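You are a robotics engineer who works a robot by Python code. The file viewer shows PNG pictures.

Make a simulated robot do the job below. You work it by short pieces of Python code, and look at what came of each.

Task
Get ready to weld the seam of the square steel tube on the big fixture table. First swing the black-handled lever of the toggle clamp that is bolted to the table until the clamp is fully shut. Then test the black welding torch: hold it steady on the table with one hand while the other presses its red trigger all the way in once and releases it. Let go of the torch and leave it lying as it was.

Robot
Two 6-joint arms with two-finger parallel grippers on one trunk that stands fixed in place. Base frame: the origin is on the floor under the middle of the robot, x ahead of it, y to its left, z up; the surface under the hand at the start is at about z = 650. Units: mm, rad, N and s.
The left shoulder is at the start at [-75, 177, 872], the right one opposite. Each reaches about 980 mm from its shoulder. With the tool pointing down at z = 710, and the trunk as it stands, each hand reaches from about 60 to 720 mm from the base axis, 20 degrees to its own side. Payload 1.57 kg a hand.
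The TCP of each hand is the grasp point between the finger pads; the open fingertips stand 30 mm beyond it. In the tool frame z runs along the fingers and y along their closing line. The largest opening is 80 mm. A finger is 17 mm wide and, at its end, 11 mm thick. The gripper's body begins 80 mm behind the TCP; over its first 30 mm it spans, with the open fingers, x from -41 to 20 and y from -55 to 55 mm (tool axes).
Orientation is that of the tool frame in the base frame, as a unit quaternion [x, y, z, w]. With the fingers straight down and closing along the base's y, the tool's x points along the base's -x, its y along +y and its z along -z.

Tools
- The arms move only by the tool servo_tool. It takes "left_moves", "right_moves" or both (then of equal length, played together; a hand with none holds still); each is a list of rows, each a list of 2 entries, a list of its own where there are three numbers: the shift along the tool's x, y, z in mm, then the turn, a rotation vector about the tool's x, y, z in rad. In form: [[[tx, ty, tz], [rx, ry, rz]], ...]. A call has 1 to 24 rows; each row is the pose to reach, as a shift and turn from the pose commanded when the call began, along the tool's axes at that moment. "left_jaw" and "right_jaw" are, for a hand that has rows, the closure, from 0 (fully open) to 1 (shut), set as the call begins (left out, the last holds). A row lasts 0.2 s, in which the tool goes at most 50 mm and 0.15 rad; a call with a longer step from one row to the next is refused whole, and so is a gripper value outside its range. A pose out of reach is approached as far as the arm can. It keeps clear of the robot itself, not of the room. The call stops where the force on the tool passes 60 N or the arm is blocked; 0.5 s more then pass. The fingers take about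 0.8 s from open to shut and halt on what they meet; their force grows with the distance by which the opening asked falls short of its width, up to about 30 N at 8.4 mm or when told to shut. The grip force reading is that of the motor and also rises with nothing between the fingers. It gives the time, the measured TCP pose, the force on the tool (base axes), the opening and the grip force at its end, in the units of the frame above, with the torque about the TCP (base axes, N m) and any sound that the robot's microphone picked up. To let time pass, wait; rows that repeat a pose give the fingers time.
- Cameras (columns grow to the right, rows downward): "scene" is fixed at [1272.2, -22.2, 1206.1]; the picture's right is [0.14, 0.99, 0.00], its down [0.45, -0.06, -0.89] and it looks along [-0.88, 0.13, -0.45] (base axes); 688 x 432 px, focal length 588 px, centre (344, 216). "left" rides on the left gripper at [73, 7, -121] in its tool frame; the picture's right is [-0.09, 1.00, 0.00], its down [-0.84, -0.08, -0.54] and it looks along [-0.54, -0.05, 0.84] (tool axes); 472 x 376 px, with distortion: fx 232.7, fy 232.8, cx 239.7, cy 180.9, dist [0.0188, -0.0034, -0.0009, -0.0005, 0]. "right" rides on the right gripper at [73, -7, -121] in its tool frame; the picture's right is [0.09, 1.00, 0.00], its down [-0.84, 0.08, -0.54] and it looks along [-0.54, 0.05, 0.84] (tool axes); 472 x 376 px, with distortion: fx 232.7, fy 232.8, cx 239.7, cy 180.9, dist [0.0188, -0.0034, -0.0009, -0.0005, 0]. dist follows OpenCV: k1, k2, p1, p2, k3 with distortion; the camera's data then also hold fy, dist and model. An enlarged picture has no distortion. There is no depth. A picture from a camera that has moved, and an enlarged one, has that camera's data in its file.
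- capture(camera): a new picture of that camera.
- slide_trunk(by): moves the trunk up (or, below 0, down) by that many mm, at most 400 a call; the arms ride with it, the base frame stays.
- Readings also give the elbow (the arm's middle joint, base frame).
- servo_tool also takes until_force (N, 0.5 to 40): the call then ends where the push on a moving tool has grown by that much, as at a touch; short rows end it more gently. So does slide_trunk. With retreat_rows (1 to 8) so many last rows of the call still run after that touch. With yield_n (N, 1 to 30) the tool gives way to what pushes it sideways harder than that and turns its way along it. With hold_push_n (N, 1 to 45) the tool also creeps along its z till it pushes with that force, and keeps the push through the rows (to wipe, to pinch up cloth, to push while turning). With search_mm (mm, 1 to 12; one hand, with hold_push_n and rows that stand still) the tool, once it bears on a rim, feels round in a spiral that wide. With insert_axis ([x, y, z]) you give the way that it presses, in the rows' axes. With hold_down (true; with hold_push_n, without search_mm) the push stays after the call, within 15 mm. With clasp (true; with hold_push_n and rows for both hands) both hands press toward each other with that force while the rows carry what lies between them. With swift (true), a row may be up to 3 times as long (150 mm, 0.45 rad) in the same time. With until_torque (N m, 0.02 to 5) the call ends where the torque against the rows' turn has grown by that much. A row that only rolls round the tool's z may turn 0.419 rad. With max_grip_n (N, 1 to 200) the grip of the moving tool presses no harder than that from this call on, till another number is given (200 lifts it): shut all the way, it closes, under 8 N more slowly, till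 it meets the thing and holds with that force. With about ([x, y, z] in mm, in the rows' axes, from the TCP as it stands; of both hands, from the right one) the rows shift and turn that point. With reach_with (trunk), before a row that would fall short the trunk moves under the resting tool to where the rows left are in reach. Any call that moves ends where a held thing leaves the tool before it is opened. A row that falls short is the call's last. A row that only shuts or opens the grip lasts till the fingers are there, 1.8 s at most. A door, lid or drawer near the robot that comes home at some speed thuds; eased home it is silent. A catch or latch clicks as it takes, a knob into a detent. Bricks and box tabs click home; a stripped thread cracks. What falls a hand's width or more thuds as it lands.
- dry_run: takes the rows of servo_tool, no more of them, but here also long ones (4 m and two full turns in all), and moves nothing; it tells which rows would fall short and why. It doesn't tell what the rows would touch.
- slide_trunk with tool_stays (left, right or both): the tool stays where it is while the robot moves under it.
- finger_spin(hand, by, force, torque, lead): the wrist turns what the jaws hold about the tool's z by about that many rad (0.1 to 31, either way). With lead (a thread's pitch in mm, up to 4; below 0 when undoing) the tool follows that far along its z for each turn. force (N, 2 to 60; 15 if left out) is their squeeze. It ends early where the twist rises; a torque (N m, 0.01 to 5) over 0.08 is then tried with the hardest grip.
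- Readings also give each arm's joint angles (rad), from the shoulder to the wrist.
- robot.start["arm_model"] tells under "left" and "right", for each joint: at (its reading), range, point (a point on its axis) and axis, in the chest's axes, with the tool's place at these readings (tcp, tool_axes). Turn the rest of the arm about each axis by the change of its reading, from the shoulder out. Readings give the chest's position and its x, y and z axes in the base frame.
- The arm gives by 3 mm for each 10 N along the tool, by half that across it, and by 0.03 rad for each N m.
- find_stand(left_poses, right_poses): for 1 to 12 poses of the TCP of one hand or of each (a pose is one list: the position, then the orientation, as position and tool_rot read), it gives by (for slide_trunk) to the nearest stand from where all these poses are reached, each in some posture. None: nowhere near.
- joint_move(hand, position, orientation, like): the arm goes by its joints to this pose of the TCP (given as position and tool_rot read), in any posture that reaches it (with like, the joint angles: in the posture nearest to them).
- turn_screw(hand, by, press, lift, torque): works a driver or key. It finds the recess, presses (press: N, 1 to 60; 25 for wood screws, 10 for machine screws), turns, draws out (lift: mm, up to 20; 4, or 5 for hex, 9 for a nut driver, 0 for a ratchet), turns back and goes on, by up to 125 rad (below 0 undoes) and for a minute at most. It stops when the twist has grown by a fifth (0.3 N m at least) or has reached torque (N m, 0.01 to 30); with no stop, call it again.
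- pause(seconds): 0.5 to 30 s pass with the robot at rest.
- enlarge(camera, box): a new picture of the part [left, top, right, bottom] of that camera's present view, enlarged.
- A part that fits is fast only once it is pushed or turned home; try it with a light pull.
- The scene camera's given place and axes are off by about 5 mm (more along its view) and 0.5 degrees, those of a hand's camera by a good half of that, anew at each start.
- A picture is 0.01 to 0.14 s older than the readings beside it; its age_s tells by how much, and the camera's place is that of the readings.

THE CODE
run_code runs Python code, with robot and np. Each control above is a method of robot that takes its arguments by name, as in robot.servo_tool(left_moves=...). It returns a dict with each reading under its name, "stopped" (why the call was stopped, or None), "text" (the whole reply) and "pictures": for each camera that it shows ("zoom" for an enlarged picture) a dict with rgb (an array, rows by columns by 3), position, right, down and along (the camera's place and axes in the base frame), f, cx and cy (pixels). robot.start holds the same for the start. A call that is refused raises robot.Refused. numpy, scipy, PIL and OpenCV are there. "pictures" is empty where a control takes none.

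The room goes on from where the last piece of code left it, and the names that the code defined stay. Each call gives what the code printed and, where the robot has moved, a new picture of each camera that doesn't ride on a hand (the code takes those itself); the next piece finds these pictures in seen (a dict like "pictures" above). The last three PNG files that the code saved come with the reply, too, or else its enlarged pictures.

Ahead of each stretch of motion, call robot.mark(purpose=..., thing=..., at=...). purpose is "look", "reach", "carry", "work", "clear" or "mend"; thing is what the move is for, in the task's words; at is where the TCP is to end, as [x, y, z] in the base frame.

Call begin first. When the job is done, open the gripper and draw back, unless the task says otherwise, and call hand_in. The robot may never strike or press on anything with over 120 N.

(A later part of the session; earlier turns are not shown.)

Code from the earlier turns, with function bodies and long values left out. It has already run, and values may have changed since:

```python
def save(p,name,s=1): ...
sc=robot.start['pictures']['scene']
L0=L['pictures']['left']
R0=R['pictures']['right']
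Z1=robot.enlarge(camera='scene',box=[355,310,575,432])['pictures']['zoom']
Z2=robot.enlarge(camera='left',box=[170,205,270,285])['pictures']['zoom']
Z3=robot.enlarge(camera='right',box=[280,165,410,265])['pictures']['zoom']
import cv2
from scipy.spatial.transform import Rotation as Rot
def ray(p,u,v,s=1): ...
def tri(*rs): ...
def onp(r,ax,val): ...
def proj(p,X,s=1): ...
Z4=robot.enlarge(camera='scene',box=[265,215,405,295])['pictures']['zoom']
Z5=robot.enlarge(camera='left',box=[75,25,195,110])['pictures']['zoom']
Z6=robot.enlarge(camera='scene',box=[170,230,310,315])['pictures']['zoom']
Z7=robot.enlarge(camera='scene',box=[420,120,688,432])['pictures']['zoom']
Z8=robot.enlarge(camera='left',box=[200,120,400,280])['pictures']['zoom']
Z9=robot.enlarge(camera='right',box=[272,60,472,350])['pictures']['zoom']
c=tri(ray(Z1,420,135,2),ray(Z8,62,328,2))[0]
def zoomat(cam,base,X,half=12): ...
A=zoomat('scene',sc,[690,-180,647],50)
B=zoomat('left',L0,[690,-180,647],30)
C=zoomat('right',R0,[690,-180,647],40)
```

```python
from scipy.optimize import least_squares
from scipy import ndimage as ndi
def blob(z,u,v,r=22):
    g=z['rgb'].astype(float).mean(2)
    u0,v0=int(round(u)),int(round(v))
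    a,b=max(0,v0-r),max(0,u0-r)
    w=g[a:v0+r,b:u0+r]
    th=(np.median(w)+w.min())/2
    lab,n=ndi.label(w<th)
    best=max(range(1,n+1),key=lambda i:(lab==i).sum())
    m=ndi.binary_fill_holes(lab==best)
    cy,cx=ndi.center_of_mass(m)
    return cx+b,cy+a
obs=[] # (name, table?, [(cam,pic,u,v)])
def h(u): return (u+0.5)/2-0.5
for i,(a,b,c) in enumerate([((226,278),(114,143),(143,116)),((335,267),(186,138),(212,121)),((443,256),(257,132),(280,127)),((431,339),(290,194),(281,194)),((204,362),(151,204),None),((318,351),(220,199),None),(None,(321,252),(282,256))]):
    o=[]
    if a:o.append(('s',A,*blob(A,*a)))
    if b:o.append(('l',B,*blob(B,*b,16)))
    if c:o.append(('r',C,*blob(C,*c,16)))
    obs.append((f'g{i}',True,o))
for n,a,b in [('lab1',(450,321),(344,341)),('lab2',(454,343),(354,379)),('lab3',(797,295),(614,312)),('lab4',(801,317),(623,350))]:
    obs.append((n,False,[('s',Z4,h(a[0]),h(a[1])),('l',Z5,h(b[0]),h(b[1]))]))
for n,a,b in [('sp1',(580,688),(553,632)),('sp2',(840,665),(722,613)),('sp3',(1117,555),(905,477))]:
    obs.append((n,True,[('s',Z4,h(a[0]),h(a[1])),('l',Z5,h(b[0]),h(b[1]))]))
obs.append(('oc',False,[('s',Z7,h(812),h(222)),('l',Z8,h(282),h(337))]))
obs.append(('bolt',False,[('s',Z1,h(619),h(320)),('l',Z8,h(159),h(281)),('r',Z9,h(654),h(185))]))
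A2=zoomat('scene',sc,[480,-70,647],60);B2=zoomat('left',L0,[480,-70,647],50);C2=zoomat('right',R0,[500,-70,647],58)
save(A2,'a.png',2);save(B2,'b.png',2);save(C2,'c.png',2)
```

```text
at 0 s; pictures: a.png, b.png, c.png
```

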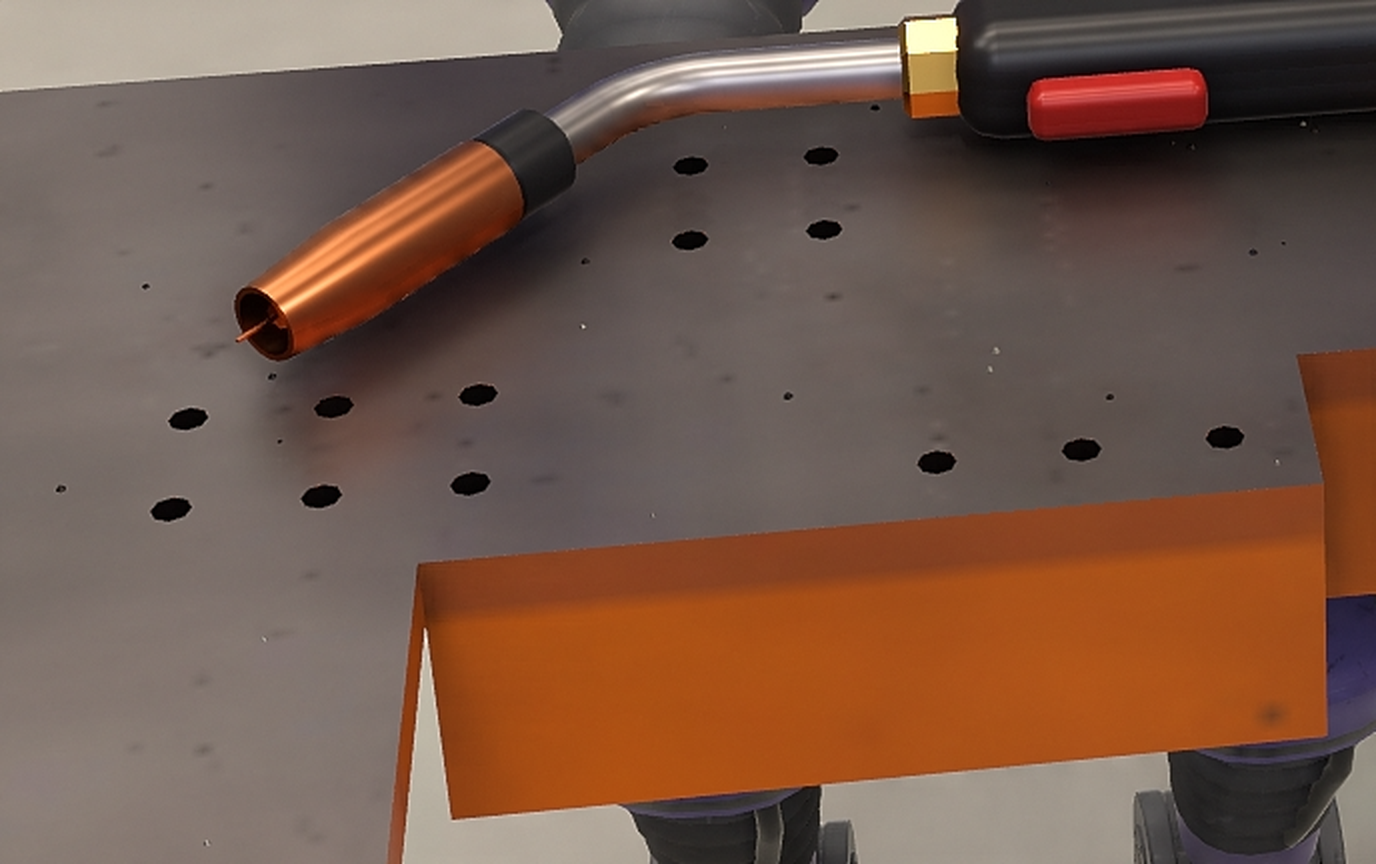

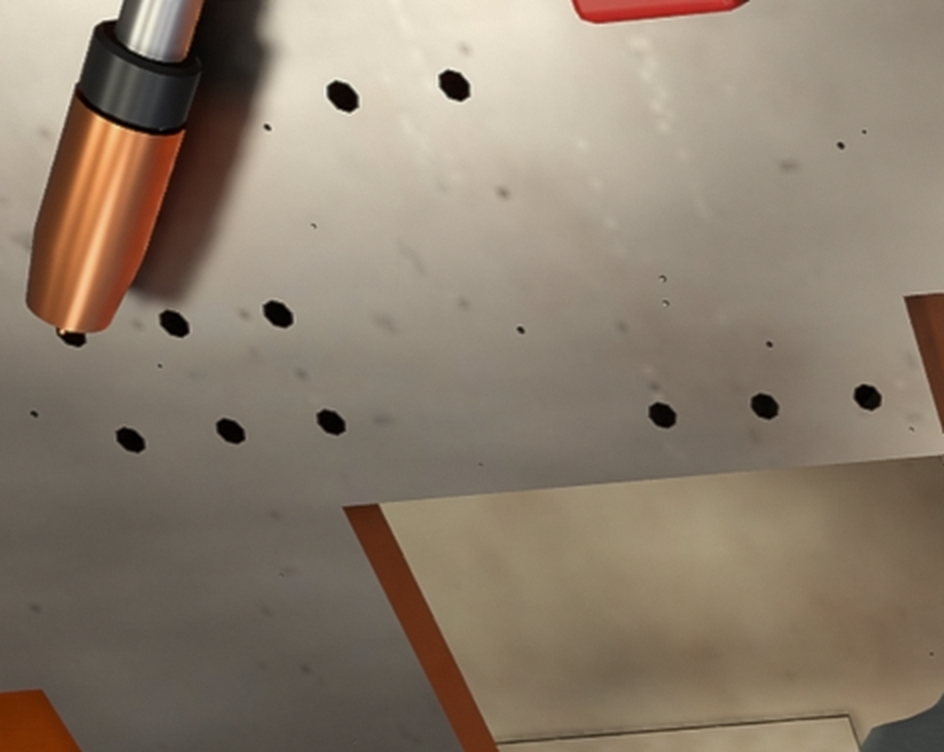

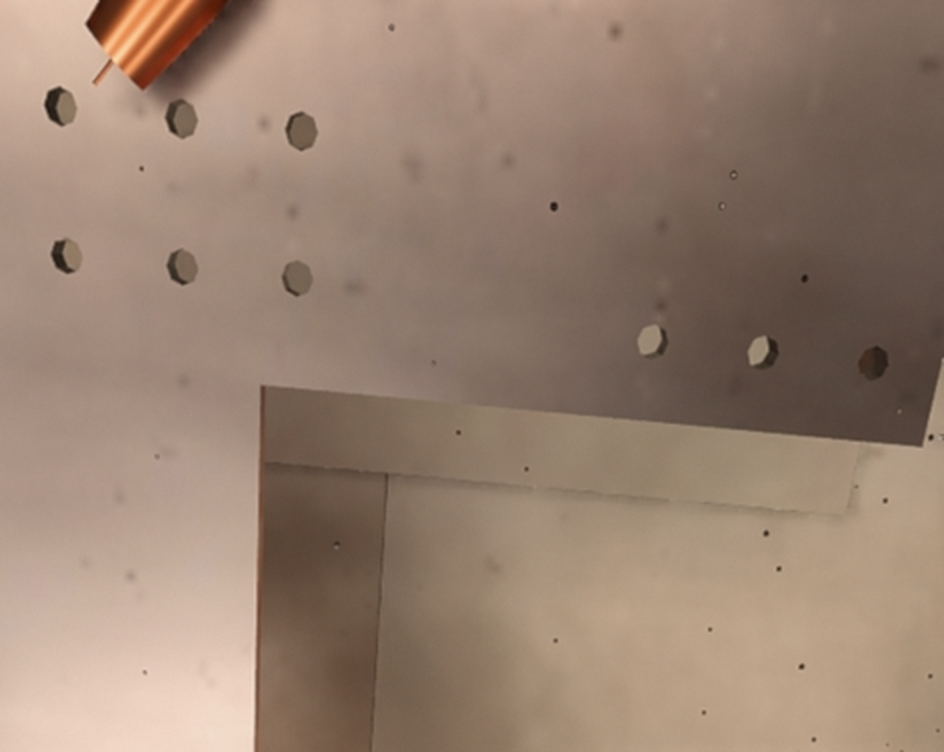

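```python
for i,(a,b,c) in enumerate([((171,509),(130,439),(66,255)),((321,496),(230,431),(182,266)),((470,483),(331,422),(297,278)),((334,406),(174,323),(181,118)),((478,394),(278,314),(301,131)),((936,461),(662,415),(652,341)),((1081,449),(765,406),(762,352)),((1224,437),(867,397),(873,363)),((689,240),(343,96),None),((824,229),(454,85),None)]):
    o=[('s',A2,h(a[0]),h(a[1])),('l',B2,h(b[0]),h(b[1]))]
    if c:o.append(('r',C2,h(c[0]),h(c[1])))
    obs.append((f'k{i}',True,o))
corr={k:np.zeros(6) for k in 'slr'}
def cp(c,p,cr=None):
    e=(cr or corr)[c]
    M=np.array([p['right'],p['down'],p['along']]).T
    M2=M@Rot.from_rotvec(e[3:]).as_matrix()
    q=dict(p);q['position']=np.array(p['position'])+M@e[:3];q['right'],q['down'],q['along']=M2.T
    return q
def BA(zs=3.0):
    X0=np.array([tri(*[ray(p,u,v) for c,p,u,v in o])[0] for n,t,o in obs])
    def res(x):
        cr={k:x[6*i:6*i+6] for i,k in enumerate('slr')};zt=x[18];X=x[19:].reshape(-1,3)
        r=[]
        for k,sp,sr in (('s',3,0.3),('l',1.7,0.17),('r',1.7,0.17)):
            r+=list(cr[k][:3]/(sp*np.array([1,1,1.6])))+list(cr[k][3:]/np.radians(sr))
        r.append((zt-650)/zs)
        for (n,t,o),P in zip(obs,X):
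            if t:r.append((P[2]-zt)/0.3)
            for c,p,u,v in o:
                r+=list((proj(cp(c,p,cr),P)-[u,v])/0.6)
        return np.array(r)
    s=least_squares(res,np.r_[np.zeros(18),648,X0.ravel()],x_scale='jac')
    for i,k in enumerate('slr'):corr[k]=s.x[6*i:6*i+6];print(k,corr[k][:3],np.degrees(corr[k][3:]))
    print('table',s.x[18],'rms',np.sqrt(np.mean(s.fun[19:]**2)))
    return {n:P for (n,t,o),P in zip(obs,s.x[19:].reshape(-1,3))}
PT=BA()
for n,P in PT.items():print(n,P)
S=lambda p:cp('s',p);Lc=lambda p:cp('l',p);Rc=lambda p:cp('r',p)
print('handle tip',tri(ray(S(Z1),103,568,2),ray(Lc(Z2),92,583,2),ray(Rc(Z3),110,441,2)))
print('handle root',tri(ray(S(Z1),612,618,2),ray(Lc(Z2),409,497,2)))
for n,q in [('pivot',(667,285)),('mid',(517,407)),('link',(613,447))]:
    print(n,[onp(ray(Lc(Z2),*q,2),0,x) for x in (798,802,806)])
for n,q in [('pivot',(1003,873)),('mid',(786,729)),('link',(934,636))]:
    print(n,[onp(ray(S(Z1),*q,2),0,x) for x in (822,826,830)])
```

```text
s [-0.49  0.57  0.99] [ 0.18 -0.04  0.11]
l [-1.24 -0.47 -1.93] [ 0.27  0.09 -0.18]
r [1.22 1.18 0.42] [-0.12 -0.04  0.28]
table 647.9579455972593 rms 0.2256964239752444
g0 [ 657.91 -220.48  647.99]
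g1 [ 657.87 -188.37  647.99]
g2 [ 657.82 -156.22  647.99]
g3 [ 691.95 -156.17  647.99]
g4 [ 692.03 -220.43  648.  ]
g5 [ 691.96 -188.32  647.98]
g6 [ 725.98 -156.06  647.94]
lab1 [346.21  47.24 680.93]
lab2 [354.2   47.02 680.93]
lab3 [345.89 111.62 681.12]
lab4 [353.79 111.28 680.86]
sp1 [421.38  62.23 647.97]
sp2 [420.57 108.53 647.93]
sp3 [391.57 163.98 647.93]
oc [540.75 284.11 842.8 ]
bolt [629.5  227.15 657.72]
k0 [ 488.24 -182.99  647.88]
k1 [ 488.23 -150.87  647.93]
k2 [ 488.25 -118.69  647.95]
k3 [ 454.1  -150.84  647.94]
k4 [ 454.18 -118.74  647.98]
k5 [494.98 -16.74 648.  ]
k6 [495.    15.42 647.93]
k7 [494.96  47.53 647.96]
k8 [396.21 -71.57 647.88]
k9 [396.06 -39.41 647.95]
handle tip (array([811.39,  71.17, 770.16]), [0.4, 0.6, 0.3])
handle root (array([811.7 , 158.92, 747.88]), [1.6, 1.6])
pivot [array([798.  , 231.5 , 686.01]), array([802.  , 231.16, 682.09]), array([806.  , 230.83, 678.17])]
mid [array([798.  , 188.58, 729.44]), array([802.  , 187.89, 725.87]), array([806.  , 187.2 , 722.31])]
link [array([798.  , 216.24, 745.79]), array([802.  , 215.78, 742.36]), array([806.  , 215.32, 738.94])]
pivot [array([822.  , 235.58, 686.21]), array([826.  , 233.29, 690.82]), array([830.  , 230.99, 695.44])]
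mid [array([822.  , 190.37, 727.69]), array([826.  , 188.48, 731.94]), array([830.  , 186.58, 736.18])]
link [array([822.  , 215.02, 745.75]), array([826.  , 212.9 , 749.83]), array([830.  , 210.79, 753.92])]
at 0 s; pictures: none, as the robot has not moved
```

```python
st=robot.start
def pose(r,hand): return np.array(r[hand+'_position'],float),Rot.from_quat(r[hand+'_tool_rot']).as_matrix()
def rx(a):return Rot.from_rotvec([a,0,0]).as_matrix()
def ry(a):return Rot.from_rotvec([0,a,0]).as_matrix()
def rz(a):return Rot.from_rotvec([0,0,a]).as_matrix()
def fk(hand,q,r=None):
    r=r or st
    m=robot.start['arm_model'][hand];at=np.array(m['at']);P=np.array(m['point']);Ax=np.array(m['axis'])
    sg=Ax[0][2]
    az=sg*q[0];e=np.array([np.cos(az),np.sin(az),0]);Z=np.array([0,0,1.])
    el=P[1]+343.2*(np.sin(q[1])*e+np.cos(q[1])*Z)
    w5=el+316.9*(np.sin(q[3]+0)*e+np.cos(q[3])*Z)
    Rm=rz(sg*(q[0]-at[0]))
    pts=[el,w5];p=w5
    for j in (4,5,6):
        Rm=Rm@Rot.from_rotvec(Ax[j]*(q[j]-at[j])).as_matrix()
        nx=P[j+1] if j<6 else np.array(m['tcp'])
        p=p+Rm@(nx-P[j]);pts.append(p)
    Cc=np.array(r['chest axes']).T;c0=np.array(r['chest position'])
    return [c0+Cc@x for x in pts],Cc@Rm@np.array(m['tool_axes']).T
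def ik(hand,p,Rm,q0,r=None):
    idx=[0,1,3,4,5,6]
    def f(x):
        q=np.zeros(7);q[idx]=x;pts,R_=fk(hand,q,r)
        return np.r_[pts[-1]-p,200*Rot.from_matrix(R_@Rm.T).as_rotvec()]
    s=least_squares(f,np.array(q0)[idx]);q=np.zeros(7);q[idx]=s.x
    return q,np.linalg.norm(s.fun)
print(fk('left',st['left_joint angles']));print(fk('right',st['right_joint angles']))
piv=np.array([811,232,686.]);tip=np.array([811,71.2,770.2]);root=np.array([811,158.9,748.])
u=(tip-root)/np.linalg.norm(tip-root);n=np.cross(u,[1,0,0]);print(u,n)
G=tip-27*u
def grasp(phi,psi,sgn):
    back=-np.cos(phi)*(np.cos(psi)*np.array([1,0,0])-np.sin(psi)*n)+np.sin(phi)*u
    z=-back;y=np.cross(z,u);y/=np.linalg.norm(y);y*=sgn;x=np.cross(y,z)
    return np.array([x,y,z]).T
for phi,psi,sgn in [(25,0,-1),(35,10,-1),(35,20,-1),(45,15,-1),(35,10,1)]:
    Rg=grasp(np.radians(phi),np.radians(psi),sgn)
    p0,R_0=pose(st,'left');q=np.array(st['left_joint angles'])
    rv=Rot.from_matrix(R_0.T@Rg).as_rotvec()
    print('---',phi,psi,sgn,'turn',np.linalg.norm(rv))
    for t in np.linspace(0,1,21):
        q,e=ik('left',p0+(G-p0)*t,R_0@Rot.from_rotvec(rv*t).as_matrix(),q)
    for a in (0,15,30,45,60):
        Ra=rx(-np.radians(a));p=piv+Ra@(G-piv);q,e=ik('left',p,Ra@Rg,q)
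        pts,_=fk('left',q)
        print(a,q,round(e,1),'tcp',p.round(),'w5',pts[1].round(),'w6',pts[2].round(),'cam',(p+Ra@Rg@[73,7,-121]).round())
```

```text
([array([  -7.06,  176.95, 1209.54]), array([ 295.64,  243.02, 1276.07]), array([ 391.12,  265.68, 1256.9 ]), array([ 391.17,  265.73, 1191.93]), array([ 391.26,  265.83, 1036.91])], array([[-1., -0.,  0.],
       [-0.,  1.,  0.],
       [-0.,  0., -1.]]))
([array([ 175.13, -138.4 , 1104.72]), array([ 444.83,  -94.14, 1265.11]), array([ 541.11,  -75.38, 1245.68]), array([ 541.19,  -75.41, 1180.71]), array([ 541.36,  -75.46, 1025.79])], array([[-1.,  0.,  0.],
       [ 0.,  1., -0.],
       [-0., -0., -1.]]))
[ 0.   -0.97  0.25] [-0.    0.25  0.97]
--- 25 0 -1 turn 1.687205761338386
0 [-0.24  1.13  0.    1.88 -1.69  0.67  0.4 ] 0.0 tcp [811.  97. 764.] w5 [516.  31. 806.] w6 [612.   7. 786.] cam [670. 114. 767.]
15 [-0.2   0.99  0.    1.84 -1.53  0.58  0.51] 0.0 tcp [811. 122. 796.] w5 [515.  60. 860.] w6 [612.  41. 841.] cam [670. 139. 795.]
30 [-0.13  0.89  0.    1.79 -1.32  0.45  0.56] 0.0 tcp [811. 154. 820.] w5 [514. 101. 905.] w6 [612.  88. 885.] cam [670. 170. 815.]
45 [-0.05  0.83  0.    1.74 -0.98  0.32  0.47] 0.0 tcp [811. 192. 836.] w5 [514. 149. 936.] w6 [612. 144. 916.] cam [670. 205. 827.]
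60 [ 0.05  0.81  0.    1.71 -0.31  0.23  0.04] 0.0 tcp [811. 232. 841.] w5 [514. 202. 951.] w6 [612. 207. 931.] cam [670. 243. 829.]
--- 35 10 -1 turn 1.5301006924224219
0 [-0.27  1.17  0.    1.7  -1.41  0.83  0.11] 0.0 tcp [811.  97. 764.] w5 [539.   9. 844.] w6 [634. -17. 825.] cam [673.  96. 796.]
15 [-0.21  1.02  0.    1.66 -1.2   0.71  0.15] 0.0 tcp [811. 122. 796.] w5 [538.  48. 904.] w6 [634.  27. 885.] cam [673. 129. 828.]
30 [-0.13  0.92  0.    1.61 -0.91  0.57  0.11] 0.0 tcp [811. 154. 820.] w5 [536.  99. 950.] w6 [634.  86. 931.] cam [673. 169. 850.]
45 [-0.03  0.87  0.    1.56 -0.47  0.46 -0.1 ] 0.0 tcp [811. 192. 836.] w5 [536. 157. 980.] w6 [634. 154. 960.] cam [673. 214. 860.]
60 [ 0.08  0.86  0.    1.53  0.12  0.44 -0.46] 0.0 tcp [811. 232. 841.] w5 [536. 220. 991.] w6 [634. 228. 971.] cam [673. 259. 859.]
--- 35 20 -1 turn 1.4816770947928912
0 [-0.26  1.16  0.    1.62 -1.22  0.82 -0.13] 0.0 tcp [811.  97. 764.] w5 [547.  16. 873.] w6 [642. -10. 854.] cam [681. 102. 819.]
15 [-0.19  1.01  0.    1.58 -0.96  0.69 -0.13] 0.0 tcp [811. 122. 796.] w5 [545.  61. 930.] w6 [642.  42. 911.] cam [681. 140. 848.]
30 [-0.1   0.93  0.    1.53 -0.61  0.56 -0.26] 0.0 tcp [811. 154. 820.] w5 [544. 117. 972.] w6 [642. 107. 953.] cam [681. 186. 866.]
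45 [ 0.    0.89  0.    1.49 -0.1   0.49 -0.54] 0.0 tcp [811. 192. 836.] w5 [544. 180. 996.] w6 [642. 180. 976.] cam [681. 234. 872.]
60 [ 0.12  0.91  0.    1.46  0.43  0.54 -0.86] 0.0 tcp [811. 232. 841.] w5 [544. 245. 999.] w6 [642. 257. 980.] cam [681. 282. 866.]
--- 45 15 -1 turn 1.4365715289514707
0 [-0.29  1.4   0.    1.4  -1.33  0.99  0.  ] 7.3 tcp [811.  97. 764.] w5 [558. -10. 859.] w6 [652. -38. 840.] cam [680.  75. 813.]
15 [-0.23  1.26  0.    1.34 -1.09  0.9   0.03] 0.0 tcp [811. 122. 796.] w5 [565.  29. 926.] w6 [661.   6. 907.] cam [680. 113. 849.]
30 [-0.15  1.08  0.    1.36 -0.8   0.76 -0.02] 0.0 tcp [811. 154. 820.] w5 [564.  86. 977.] w6 [661.  71. 958.] cam [680. 159. 874.]
45 [-0.04  1.02  0.    1.31 -0.41  0.65 -0.2 ] 0.0 tcp [811. 192. 836.] w5 [ 563.  151. 1010.] w6 [661. 147. 990.] cam [680. 211. 887.]
60 [ 0.07  1.05  0.    1.25  0.08  0.62 -0.48] 0.0 tcp [811. 232. 841.] w5 [ 563.  221. 1022.] w6 [ 661.  228. 1002.] cam [680. 263. 886.]
--- 35 10 1 turn 2.4397463088347053
0 [-0.27  1.17  0.    1.7  -1.41  0.83  3.25] 0.0 tcp [811.  97. 764.] w5 [539.   9. 844.] w6 [634. -17. 825.] cam [753. -27. 798.]
15 [-0.21  1.02  0.    1.66 -1.2   0.71  3.3 ] 0.0 tcp [811. 122. 796.] w5 [538.  48. 904.] w6 [634.  27. 885.] cam [753.  11. 861.]
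30 [-0.13  0.92  0.    1.61 -0.91  0.57  3.25] 0.0 tcp [811. 154. 820.] w5 [536.  99. 950.] w6 [634.  86. 931.] cam [753.  64. 913.]
45 [-0.03  0.87  0.    1.56 -0.47  0.46  3.05] 0.0 tcp [811. 192. 836.] w5 [536. 157. 980.] w6 [634. 154. 960.] cam [753. 128. 949.]
60 [0.08 0.86 0.   1.53 0.12 0.44 2.68] 0.0 tcp [811. 232. 841.] w5 [536. 220. 991.] w6 [634. 228. 971.] cam [753. 200. 967.]
at 0 s; pictures: none, as the robot has not moved
```

```python
cmd={hd:pose(st,hd) for hd in ('left','right')}
def rows_of(hand,poses):
    p0,R0_=cmd[hand]
    return [[(R0_.T@(p-p0)).tolist(),Rot.from_matrix(R0_.T@Rm).as_rotvec().tolist()] for p,Rm in poses]
def ease(t): return 0.5-0.5*np.cos(np.pi*t)
def bez(P,t):
    P=[np.array(p,float) for p in P]
    while len(P)>1:P=[a+(b-a)*t for a,b in zip(P,P[1:])]
    return P[0]
def path(a,b,N,via=(),r0=0.,r1=1.,ez=ease):
    rv=Rot.from_matrix(a[1].T@b[1]).as_rotvec();out=[]
    for i in range(1,N+1):
        t=i/N;tr=ez(np.clip((t-r0)/(r1-r0),0,1))
        out.append((bez([a[0],*via,b[0]],ez(t)),a[1]@Rot.from_rotvec(rv*tr).as_matrix()))
    return out
def steps(a,ps):
    al=[a]+ps
    return max(np.linalg.norm(q[0]-p[0]) for p,q in zip(al,al[1:])),max(Rot.from_matrix(p[1].T@q[1]).magnitude() for p,q in zip(al,al[1:]))
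def chain(hand,q,r=None):
    pts,Rm=fk(hand,q,r);pts=pts+[pts[-1]+30*Rm[:,2]]
    return np.vstack([np.linspace(a,b,12) for a,b in zip(pts,pts[1:])]+[pts[-2]+Rm@[73,0,-121]])
from scipy.spatial.distance import cdist
Rg=grasp(np.radians(30),np.radians(5),-1)
appr=np.cross(Rg[:,1],u);appr*=np.sign(appr[0]);print(Rg,appr)
pre=(G-70*appr,Rg)
P1=path(cmd['left'],pre,19,via=[[560,130,850]])
print(steps(cmd['left'],P1))
q=np.array(st['left_joint angles']);cr_=chain('right',st['right_joint angles'])
for p,Rm in P1:
    q,e=ik('left',p,Rm,q);print(p.round(),q,round(e,1),'dR',cdist(chain('left',q),cr_).min().round(),'cam',(p+Rm@[73,7,-121]).round())
print(robot.dry_run(left_moves=rows_of('left',P1))['text'])
arc=lambda a,G=G,Rg=Rg,piv=piv:(piv+rx(-np.radians(a))@(G-piv),rx(-np.radians(a))@Rg)
print(robot.dry_run(left_moves=rows_of('left',[P1[8],pre]+[arc(a) for a in range(0,61,5)]))['text'])
```

```text
[[-0.5   0.09  0.86]
 [ 0.85  0.24  0.47]
 [-0.17  0.97 -0.2 ]] [ 1.   -0.02 -0.08]
(np.float64(39.492325372811095), 0.1324208929109885)
[ 394.  263. 1033.] [ 0.22  0.    0.    1.18  0.04  1.37 -0.22] 0.0 dR 346.0 cam [ 320.  270. 1154.]
[ 401.  258. 1026.] [ 0.19  0.    0.    1.2   0.01  1.35 -0.21] 0.0 dR 337.0 cam [ 325.  263. 1146.]
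[ 412.  249. 1014.] [ 0.14  0.    0.    1.24 -0.03  1.32 -0.18] 0.0 dR 321.0 cam [ 333.  251. 1132.]
[427. 238. 998.] [ 0.09  0.01  0.    1.29 -0.1   1.27 -0.14] 0.0 dR 299.0 cam [ 344.  237. 1113.]
[446. 224. 979.] [ 0.02  0.02  0.    1.36 -0.18  1.23 -0.09] 0.0 dR 270.0 cam [ 358.  219. 1089.]
[468. 209. 957.] [-0.05  0.05  0.    1.44 -0.28  1.19 -0.04] 0.0 dR 237.0 cam [ 374.  201. 1062.]
[493. 194. 934.] [-0.11  0.1   0.    1.52 -0.4   1.15  0.  ] 0.0 dR 206.0 cam [ 392.  182. 1032.]
[520. 178. 911.] [-0.17  0.16  0.    1.62 -0.52  1.11  0.04] 0.0 dR 181.0 cam [ 413.  164. 1001.]
[549. 163. 888.] [-0.22  0.23  0.    1.71 -0.65  1.07  0.08] 0.0 dR 169.0 cam [434. 148. 969.]
[578. 149. 866.] [-0.25  0.32  0.    1.8  -0.78  1.04  0.11] 0.0 dR 145.0 cam [457. 134. 938.]
[606. 137. 845.] [-0.28  0.41  0.    1.87 -0.91  1.    0.13] 0.0 dR 123.0 cam [480. 123. 908.]
[634. 127. 827.] [-0.29  0.51  0.    1.94 -1.03  0.96  0.14] 0.0 dR 114.0 cam [503. 115. 880.]
[660. 118. 811.] [-0.3   0.6   0.    1.99 -1.15  0.92  0.16] 0.0 dR 120.0 cam [526. 110. 856.]
[683. 112. 798.] [-0.3   0.69  0.    2.02 -1.26  0.88  0.18] 0.0 dR 136.0 cam [546. 107. 835.]
[703. 107. 788.] [-0.3   0.76  0.    2.04 -1.35  0.84  0.19] 0.0 dR 155.0 cam [565. 106. 817.]
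[719. 103. 780.] [-0.29  0.82  0.    2.05 -1.43  0.81  0.21] 0.0 dR 172.0 cam [580. 105. 804.]
[731. 101. 774.] [-0.29  0.87  0.    2.05 -1.49  0.79  0.23] 0.0 dR 185.0 cam [592. 106. 795.]
[739.  99. 771.] [-0.28  0.9   0.    2.05 -1.53  0.77  0.24] 0.0 dR 193.0 cam [599. 106. 789.]
[741.  99. 769.] [-0.28  0.91  0.    2.05 -1.54  0.77  0.24] 0.0 dR 196.0 cam [601. 106. 788.]
every row is in reach
every row is in reach
at 0 s; pictures: scene
```

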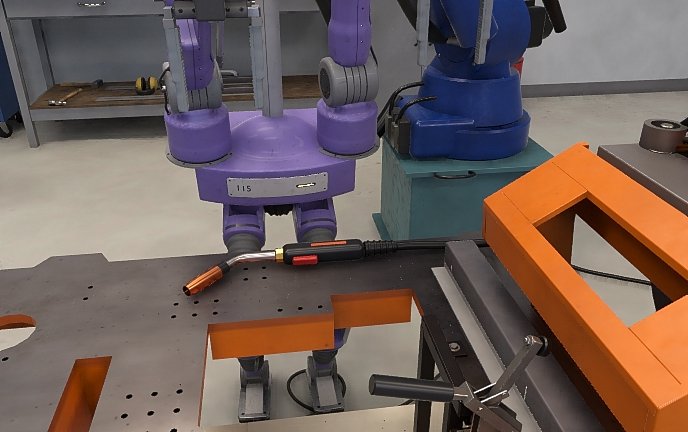

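```python
P1=path(cmd['left'],pre,19,via=[[510,150,825]])
print(steps(cmd['left'],P1))
q=np.array(st['left_joint angles']);dd=[]
for p,Rm in P1:
    q,e=ik('left',p,Rm,q);dd.append(cdist(chain('left',q),cr_).min().round())
print(min(dd))
d=robot.dry_run(left_moves=rows_of('left',P1))['text'];print(d)
assert min(dd)>125 and 'every row' in d
def go(left=None,right=None,**kw):
    global st
    a={}
    if left:a['left_moves']=rows_of('left',left)
    if right:a['right_moves']=rows_of('right',right)
    r=robot.servo_tool(**a,**kw);st=r
    for hd,ps in (('left',left),('right',right)):
        if ps: cmd[hd]=ps[-1] if not r['stopped'] else pose(r,hd)
    print(r['text'])
    return r
robot.mark(purpose='reach',thing='black-handled lever of the toggle clamp',at=G.round(1).tolist())
r=go(left=P1,left_jaw=0.3)
print(cmd['left'][0],Rot.from_matrix(cmd['left'][1]).as_quat())
L1=robot.capture(camera='left')['pictures']['left'];save(L1,'l.png',2)
```

```text
(np.float64(38.82517113648045), 0.1324208929109885)
135.0
every row is in reach
time: 4.2
left_position: [742.6, 98.7, 769.9]
left_tool_rot: [0.335, 0.696, 0.515, 0.371]
left_force: [-0.3, -0.6, -0.3]
left_wrist_torque: [-0.03, -0.03, 0.04]
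left_grip_width: 56.1
left_grasp_force: 0.1
left_joint angles: [-0.281, 0.906, 0.0, 2.046, -1.539, 0.768, 0.248]
left_elbow: [221.2, 102.2, 1026.4]
right_position: [542.1, -74.9, 1023.9]
right_tool_rot: [0.0, 1.0, 0.0, 0.0]
right_force: [-0.4, -0.7, -0.5]
right_wrist_torque: [0.0, -0.01, -0.01]
right_grip_width: 79.8
right_grasp_force: 0.1
right_joint angles: [-0.188, 0.635, 0.0, 0.845, -0.038, 1.375, 0.194]
right_elbow: [175.6, -135.5, 1106.9]
left joints allow a turn about the tool's z of: [3.142, -2.618]
trunk travel left (down, up): [-153.0, 174.0]
chest position: [-104.7, 0.2, 879.1]
chest axes: [[0.9804, 0.0, -0.1968], [0.0, 1.0, 0.0], [0.1968, 0.0, 0.9804]]
[741.27  98.87 769.49] [0.34 0.7  0.51 0.37]
at 4 s; pictures: scene, l.png
```

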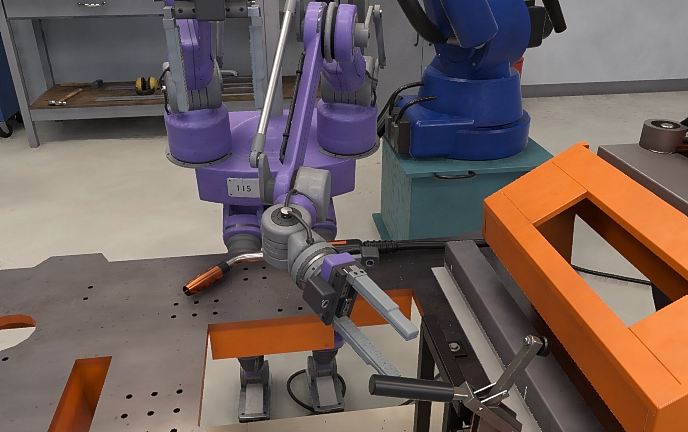

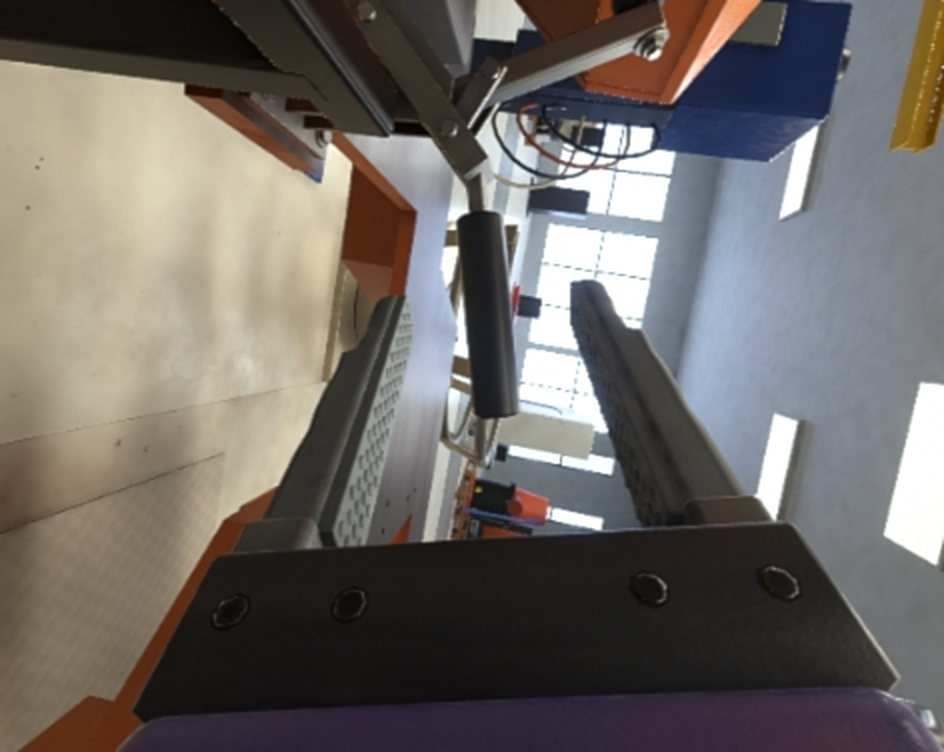

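```python
Y1=robot.enlarge(camera='left',box=[150,0,290,112])['pictures']['zoom']
Y2=robot.enlarge(camera='left',box=[165,90,325,218])['pictures']['zoom']
save(Y1,'a.png',2);save(Y2,'b.png',2)
for nm,X in [('piv',[798,231.5,686]),('mid',[798,188.6,729.4]),('link',[798,216.2,745.8])]:print(nm,proj(Lc(Y1),X,2))
for nm,X in [('tip',tip),('root',root)]:print(nm,proj(Lc(Y2),X,2))
```

```text
piv [198.21  19.22]
mid [472.54 404.13]
link [638.53 191.43]
tip [471.37 664.83]
root [428.95  79.86]
at 4 s; pictures: a.png, b.png
```

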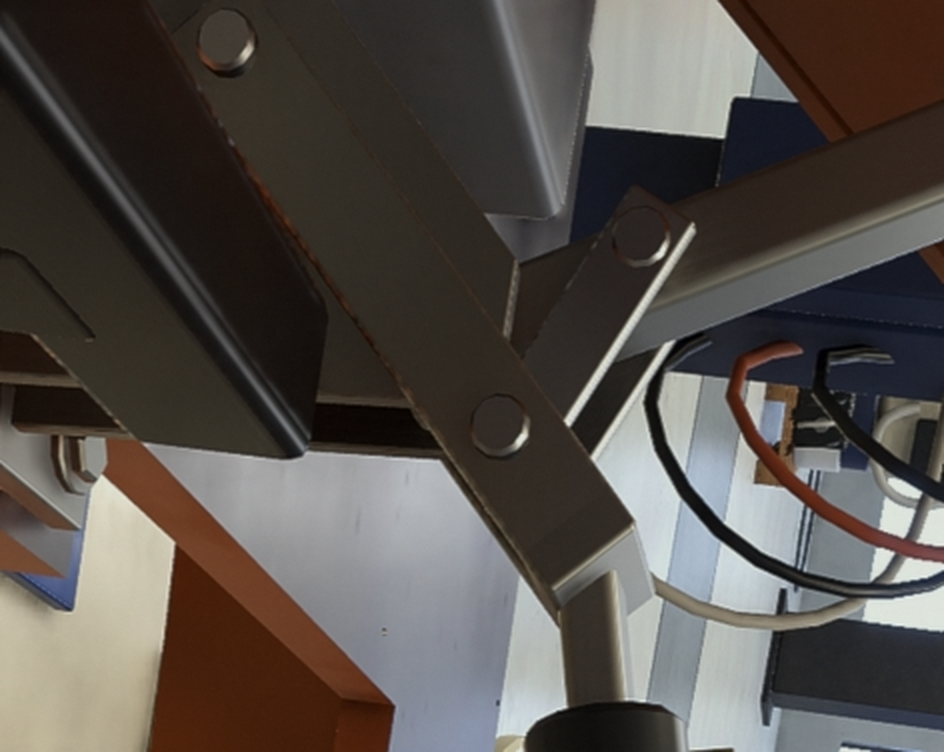

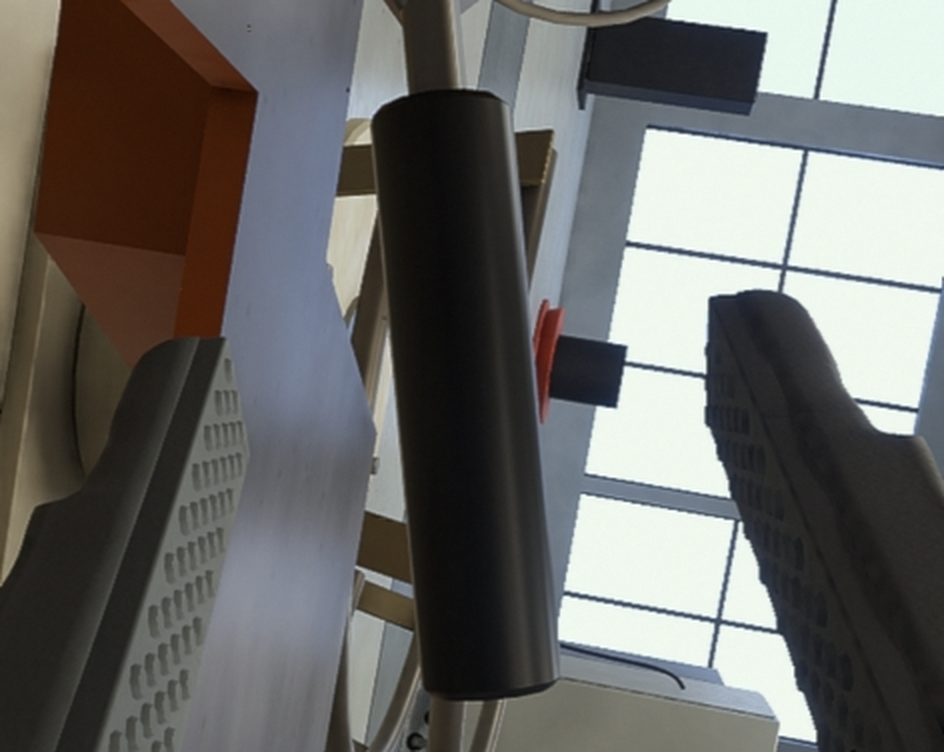

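```python
for nm,a,b in [('piv',(667,285),(226,39)),('mid',(517,407),(499,424)),('link',(613,447),(640,234))]:
    print(nm,tri(ray(Lc(Z2),*a,2),ray(Lc(Y1),*b,2)),tri(ray(Z2,*a,2),ray(Y1,*b,2)))
    obs.append((nm,False,[('l',Z2,h(a[0]),h(a[1])),('l',Y1,h(b[0]),h(b[1]))]))
obs.append(('tip',False,[('s',Z1,h(103),h(568)),('r',Z3,h(110),h(441)),('l',Y2,h(491),h(696))]))
PT=BA()
for k in ('piv','mid','link','tip','lab1','lab4','oc'):print(k,PT[k])
print('root',tri(ray(S(Z1),612,618,2),ray(Lc(Z2),409,497,2),ray(Lc(Y2),441,104,2)))
Y3=robot.enlarge(camera='scene',box=[290,240,470,400])['pictures']['zoom'];save(Y3,'a.png',2)
p,Rm=pose(st,'left')
for sx in (-1,1):
  for sy in (-1,1):print(sx,sy,proj(S(Y3),p+Rm@[sx*8.5,sy*28,30],2),proj(Lc(Y2),p+Rm@[sx*8.5,sy*28,30],2))
```

```text
piv (array([797.8 , 230.79, 688.43]), [1.8, 1.8]) (array([801.49, 230.23, 689.21]), [1.8, 1.8])
mid (array([797.03, 187.69, 732.1 ]), [1.8, 1.8]) (array([800.61, 187.  , 732.84]), [2.0, 2.0])
link (array([801.49, 214.73, 744.76]), [1.9, 1.9]) (array([804.98, 214.03, 745.67]), [2.1, 2.1])
s [-3.88 -1.05  3.07] [ 0.19 -0.01  0.13]
l [-3.58 -1.72 -2.96] [ 0.26  0.02 -0.2 ]
r [-0.2   0.34 -1.32] [-0.04 -0.12  0.26]
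table 649.4206299620547 rms 0.24755515423238555
piv [794.19 228.73 688.56]
mid [794.12 186.35 731.27]
link [798.85 213.18 743.76]
tip [808.59  68.09 771.51]
lab1 [344.28  44.86 682.36]
lab4 [351.86 108.81 682.27]
oc [538.35 281.44 843.79]
root (array([808.95, 156.23, 748.45]), [1.6, 1.5, 0.5])
-1 -1 [748.93 758.99] [253.14 463.76]
-1 1 [829.69 562.73] [689.87 431.51]
1 -1 [806.27 735.02] [230.93 343.13]
1 1 [888.07 540.98] [691.36 307.04]
at 4 s; pictures: a.png
```

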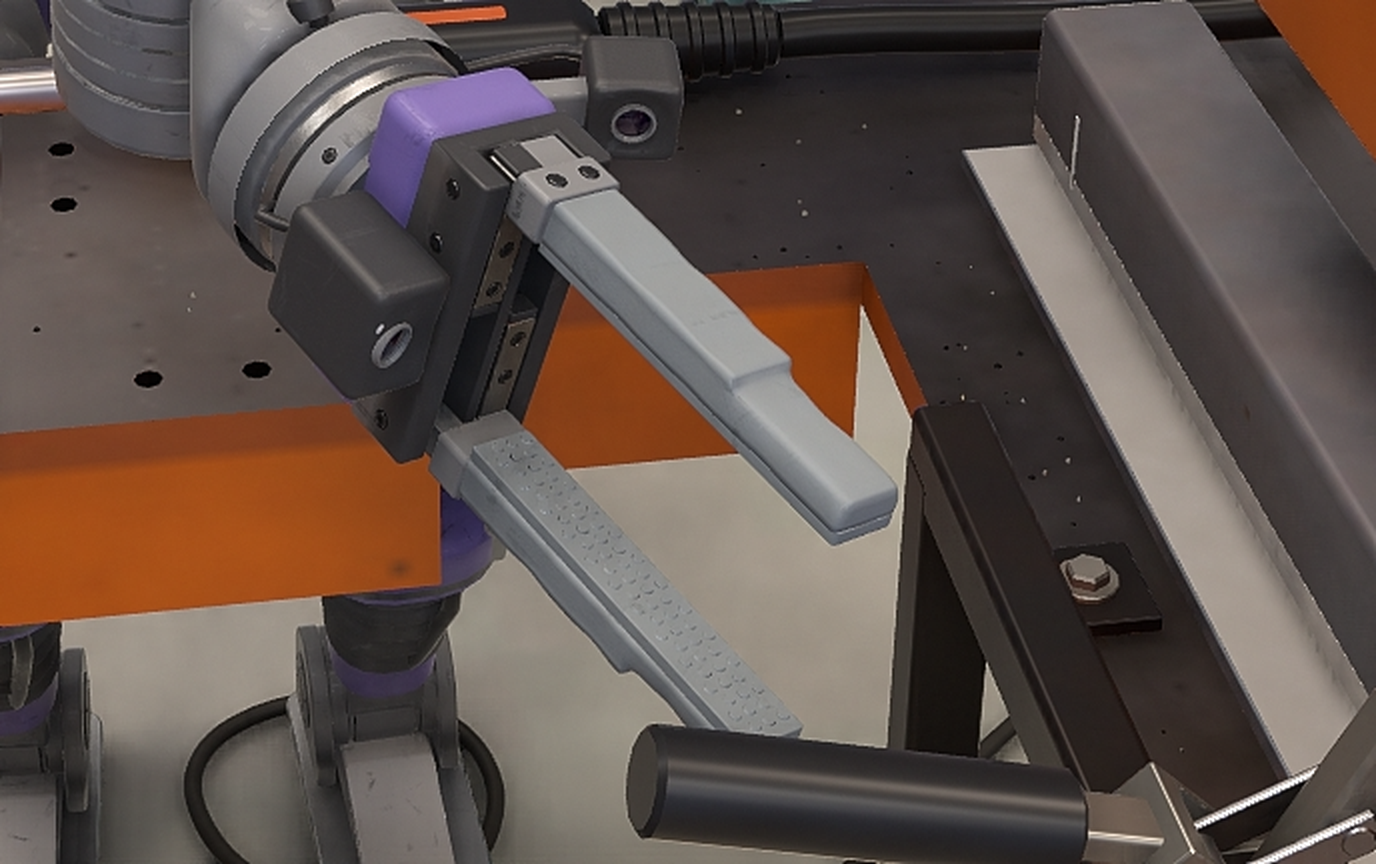

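```python
piv=np.array([808.5,229,687.7]);tip=np.array([808.5,68.2,770.6]);root=np.array([808.5,156.2,747.9])
u=(tip-root)/np.linalg.norm(tip-root);n=np.cross(u,[1,0,0])
G=tip-26*u;Rg=grasp(np.radians(30),np.radians(5),-1)
robot.mark(purpose='reach',thing='black-handled lever of the toggle clamp',at=G.round(1).tolist())
r=go(left=path(cmd['left'],(G,Rg),6))
if not r['stopped'] and np.linalg.norm(r['left_force'])<4:
    r=go(left=[(G,Rg)]*3,left_jaw=1.0)
L2=robot.capture(camera='left')['pictures']['left'];save(L2,'l.png',2)
save(robot.enlarge(camera='scene',box=[330,280,572,432])['pictures']['zoom'],'a.png',2)
```

```text
time: 5.8
left_position: [809.0, 92.2, 766.9]
left_tool_rot: [0.335, 0.697, 0.514, 0.372]
left_force: [1.2, -0.5, -0.8]
left_wrist_torque: [-0.01, -0.02, 0.0]
left_grip_width: 56.1
left_grasp_force: 0.0
left_joint angles: [-0.264, 1.124, 0.0, 1.801, -1.538, 0.75, 0.246]
left_elbow: [245.3, 96.0, 958.4]
right_position: [542.0, -75.0, 1023.9]
right_tool_rot: [0.0, 1.0, 0.0, 0.0]
right_force: [0.6, 0.1, -0.2]
right_wrist_torque: [0.01, -0.01, -0.01]
right_grip_width: 79.8
right_grasp_force: 0.2
right_joint angles: [-0.188, 0.635, 0.0, 0.845, -0.038, 1.375, 0.194]
right_elbow: [175.6, -135.5, 1106.9]
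left joints allow a turn about the tool's z of: [3.142, -2.618]
trunk travel left (down, up): [-153.0, 174.0]
chest position: [-104.8, 0.2, 879.0]
chest axes: [[0.9805, 0.0, -0.1967], [0.0, 1.0, 0.0], [0.1967, 0.0, 0.9805]]
time: 7.1
left_position: [808.9, 92.8, 765.9]
left_tool_rot: [0.337, 0.698, 0.51, 0.374]
left_force: [-0.2, 0.9, -0.5]
left_mean force: [-0.65, -0.22, 0.03]
left_wrist_torque: [-0.19, 0.03, -0.01]
left_grip_width: 22.0
left_grasp_force: 30.1
left_joint angles: [-0.262, 1.119, 0.0, 1.806, -1.532, 0.742, 0.246]
left_elbow: [246.6, 95.7, 960.3]
right_position: [542.2, -74.9, 1023.8]
right_tool_rot: [0.0, 1.0, 0.0, 0.0]
right_force: [0.5, -0.3, -0.6]
right_mean force: [-0.12, 0.23, 0.0]
right_wrist_torque: [0.03, -0.01, -0.01]
right_grip_width: 79.8
right_grasp_force: 0.0
right_joint angles: [-0.188, 0.635, 0.0, 0.845, -0.038, 1.375, 0.194]
right_elbow: [175.6, -135.5, 1106.9]
left joints allow a turn about the tool's z of: [3.142, -2.618]
trunk travel left (down, up): [-153.0, 174.0]
chest position: [-104.6, 0.3, 879.1]
chest axes: [[0.9804, 0.0, -0.1969], [0.0, 1.0, -0.0001], [0.1969, 0.0001, 0.9804]]
at 7 s; pictures: scene, l.png, a.png
```

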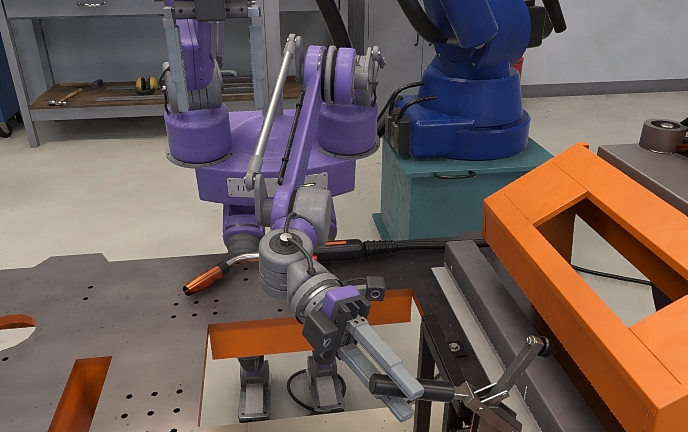

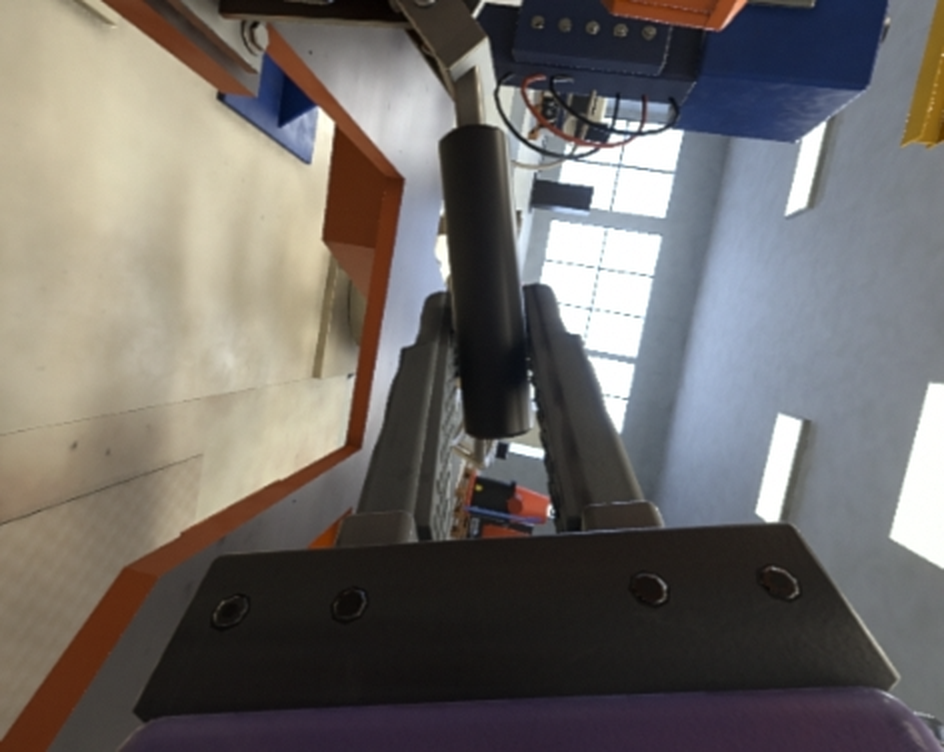

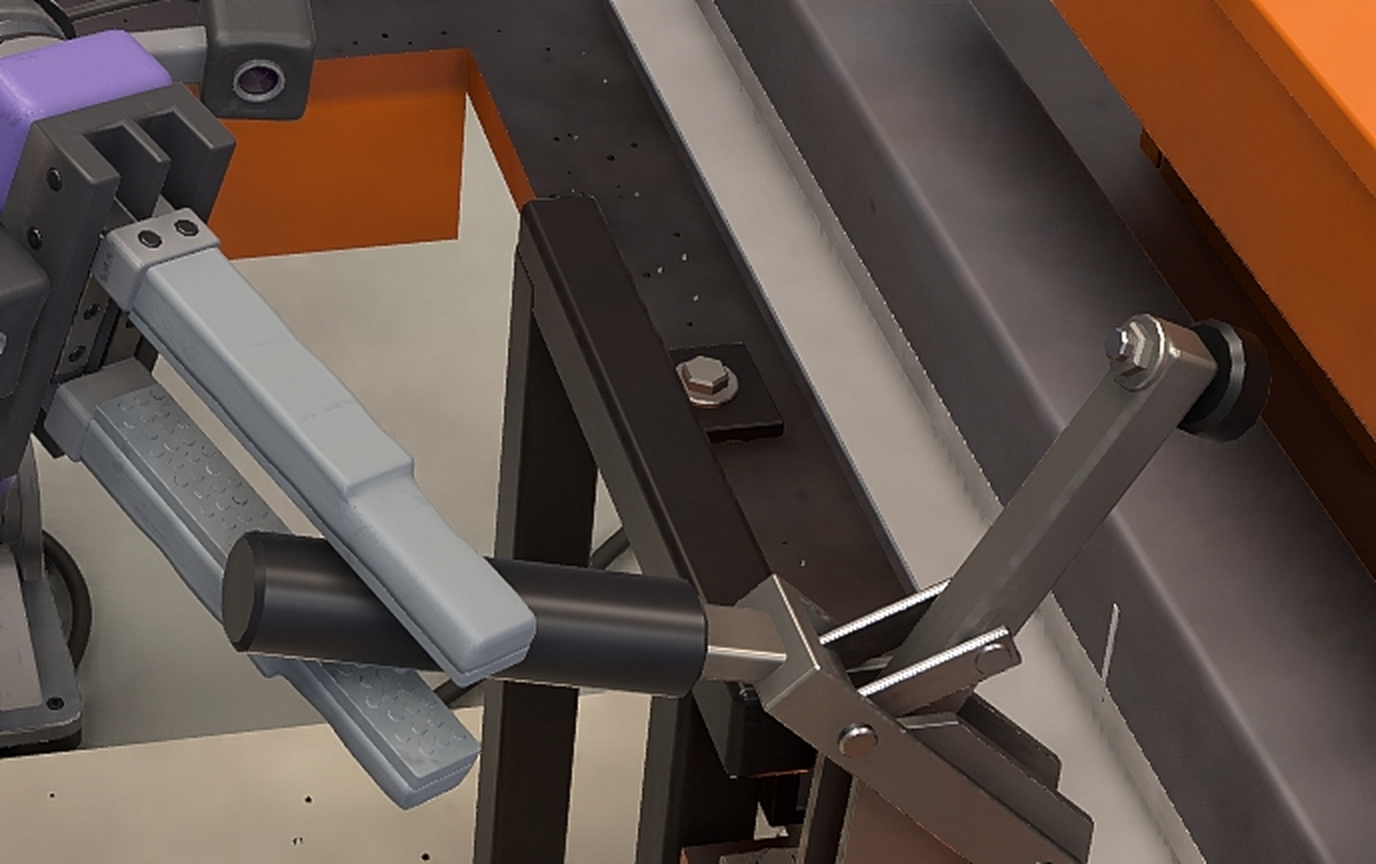

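```python
def arc(a): return (piv+rx(-np.radians(a))@(G-piv),rx(-np.radians(a))@Rg)
def rep(r):
    p,Rm=pose(r,'left');d=p-piv;d0=G-piv
    a=np.degrees(np.arctan2(d[2],-d[1])-np.arctan2(d0[2],-d0[1]))
    er=np.array([0,d[1],d[2]]);rr=np.linalg.norm(er);er/=rr;et=np.cross(er,[1,0,0]);F=np.array(r['left_force'])
    print('angle',round(a,1),'r',round(rr,1),'Ft',round(F@et,1),'Fr',round(F@er,1),'Fx',F[0])
robot.mark(purpose='work',thing='black-handled lever of the toggle clamp',at=arc(48)[0].round(1).tolist())
r=go(left=[arc(38*ease(i/13)) for i in range(1,14)]);rep(r)
save(robot.enlarge(camera='scene',box=[380,260,654,432])['pictures']['zoom'],'a.png',2)
```

```text
time: 9.9
left_position: [809.0, 166.8, 832.0]
left_tool_rot: [0.202, 0.826, 0.254, 0.462]
left_force: [2.8, -3.2, 2.3]
left_wrist_torque: [-0.18, 0.23, -0.25]
left_grip_width: 21.9
left_grasp_force: 30.1
left_joint angles: [-0.093, 0.845, 0.0, 1.681, -0.878, 0.429, 0.236]
left_elbow: [221.4, 150.5, 1044.6]
right_position: [542.2, -75.1, 1023.8]
right_tool_rot: [0.0, 1.0, 0.0, 0.0]
right_force: [-0.7, -0.1, 0.5]
right_wrist_torque: [-0.02, -0.02, 0.0]
right_grip_width: 79.8
right_grasp_force: 0.1
right_joint angles: [-0.188, 0.635, 0.0, 0.845, -0.038, 1.375, 0.194]
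right_elbow: [175.6, -135.5, 1106.9]
left joints allow a turn about the tool's z of: [3.142, -2.618]
trunk travel left (down, up): [-153.0, 174.0]
chest position: [-104.6, 0.0, 879.1]
chest axes: [[0.9804, 0.0, -0.197], [0.0, 1.0, 0.0002], [0.197, -0.0002, 0.9804]]
angle 37.3 r 157.1 Ft -2.0 Fr 3.4 Fx 2.8
at 10 s; pictures: scene, a.png
```

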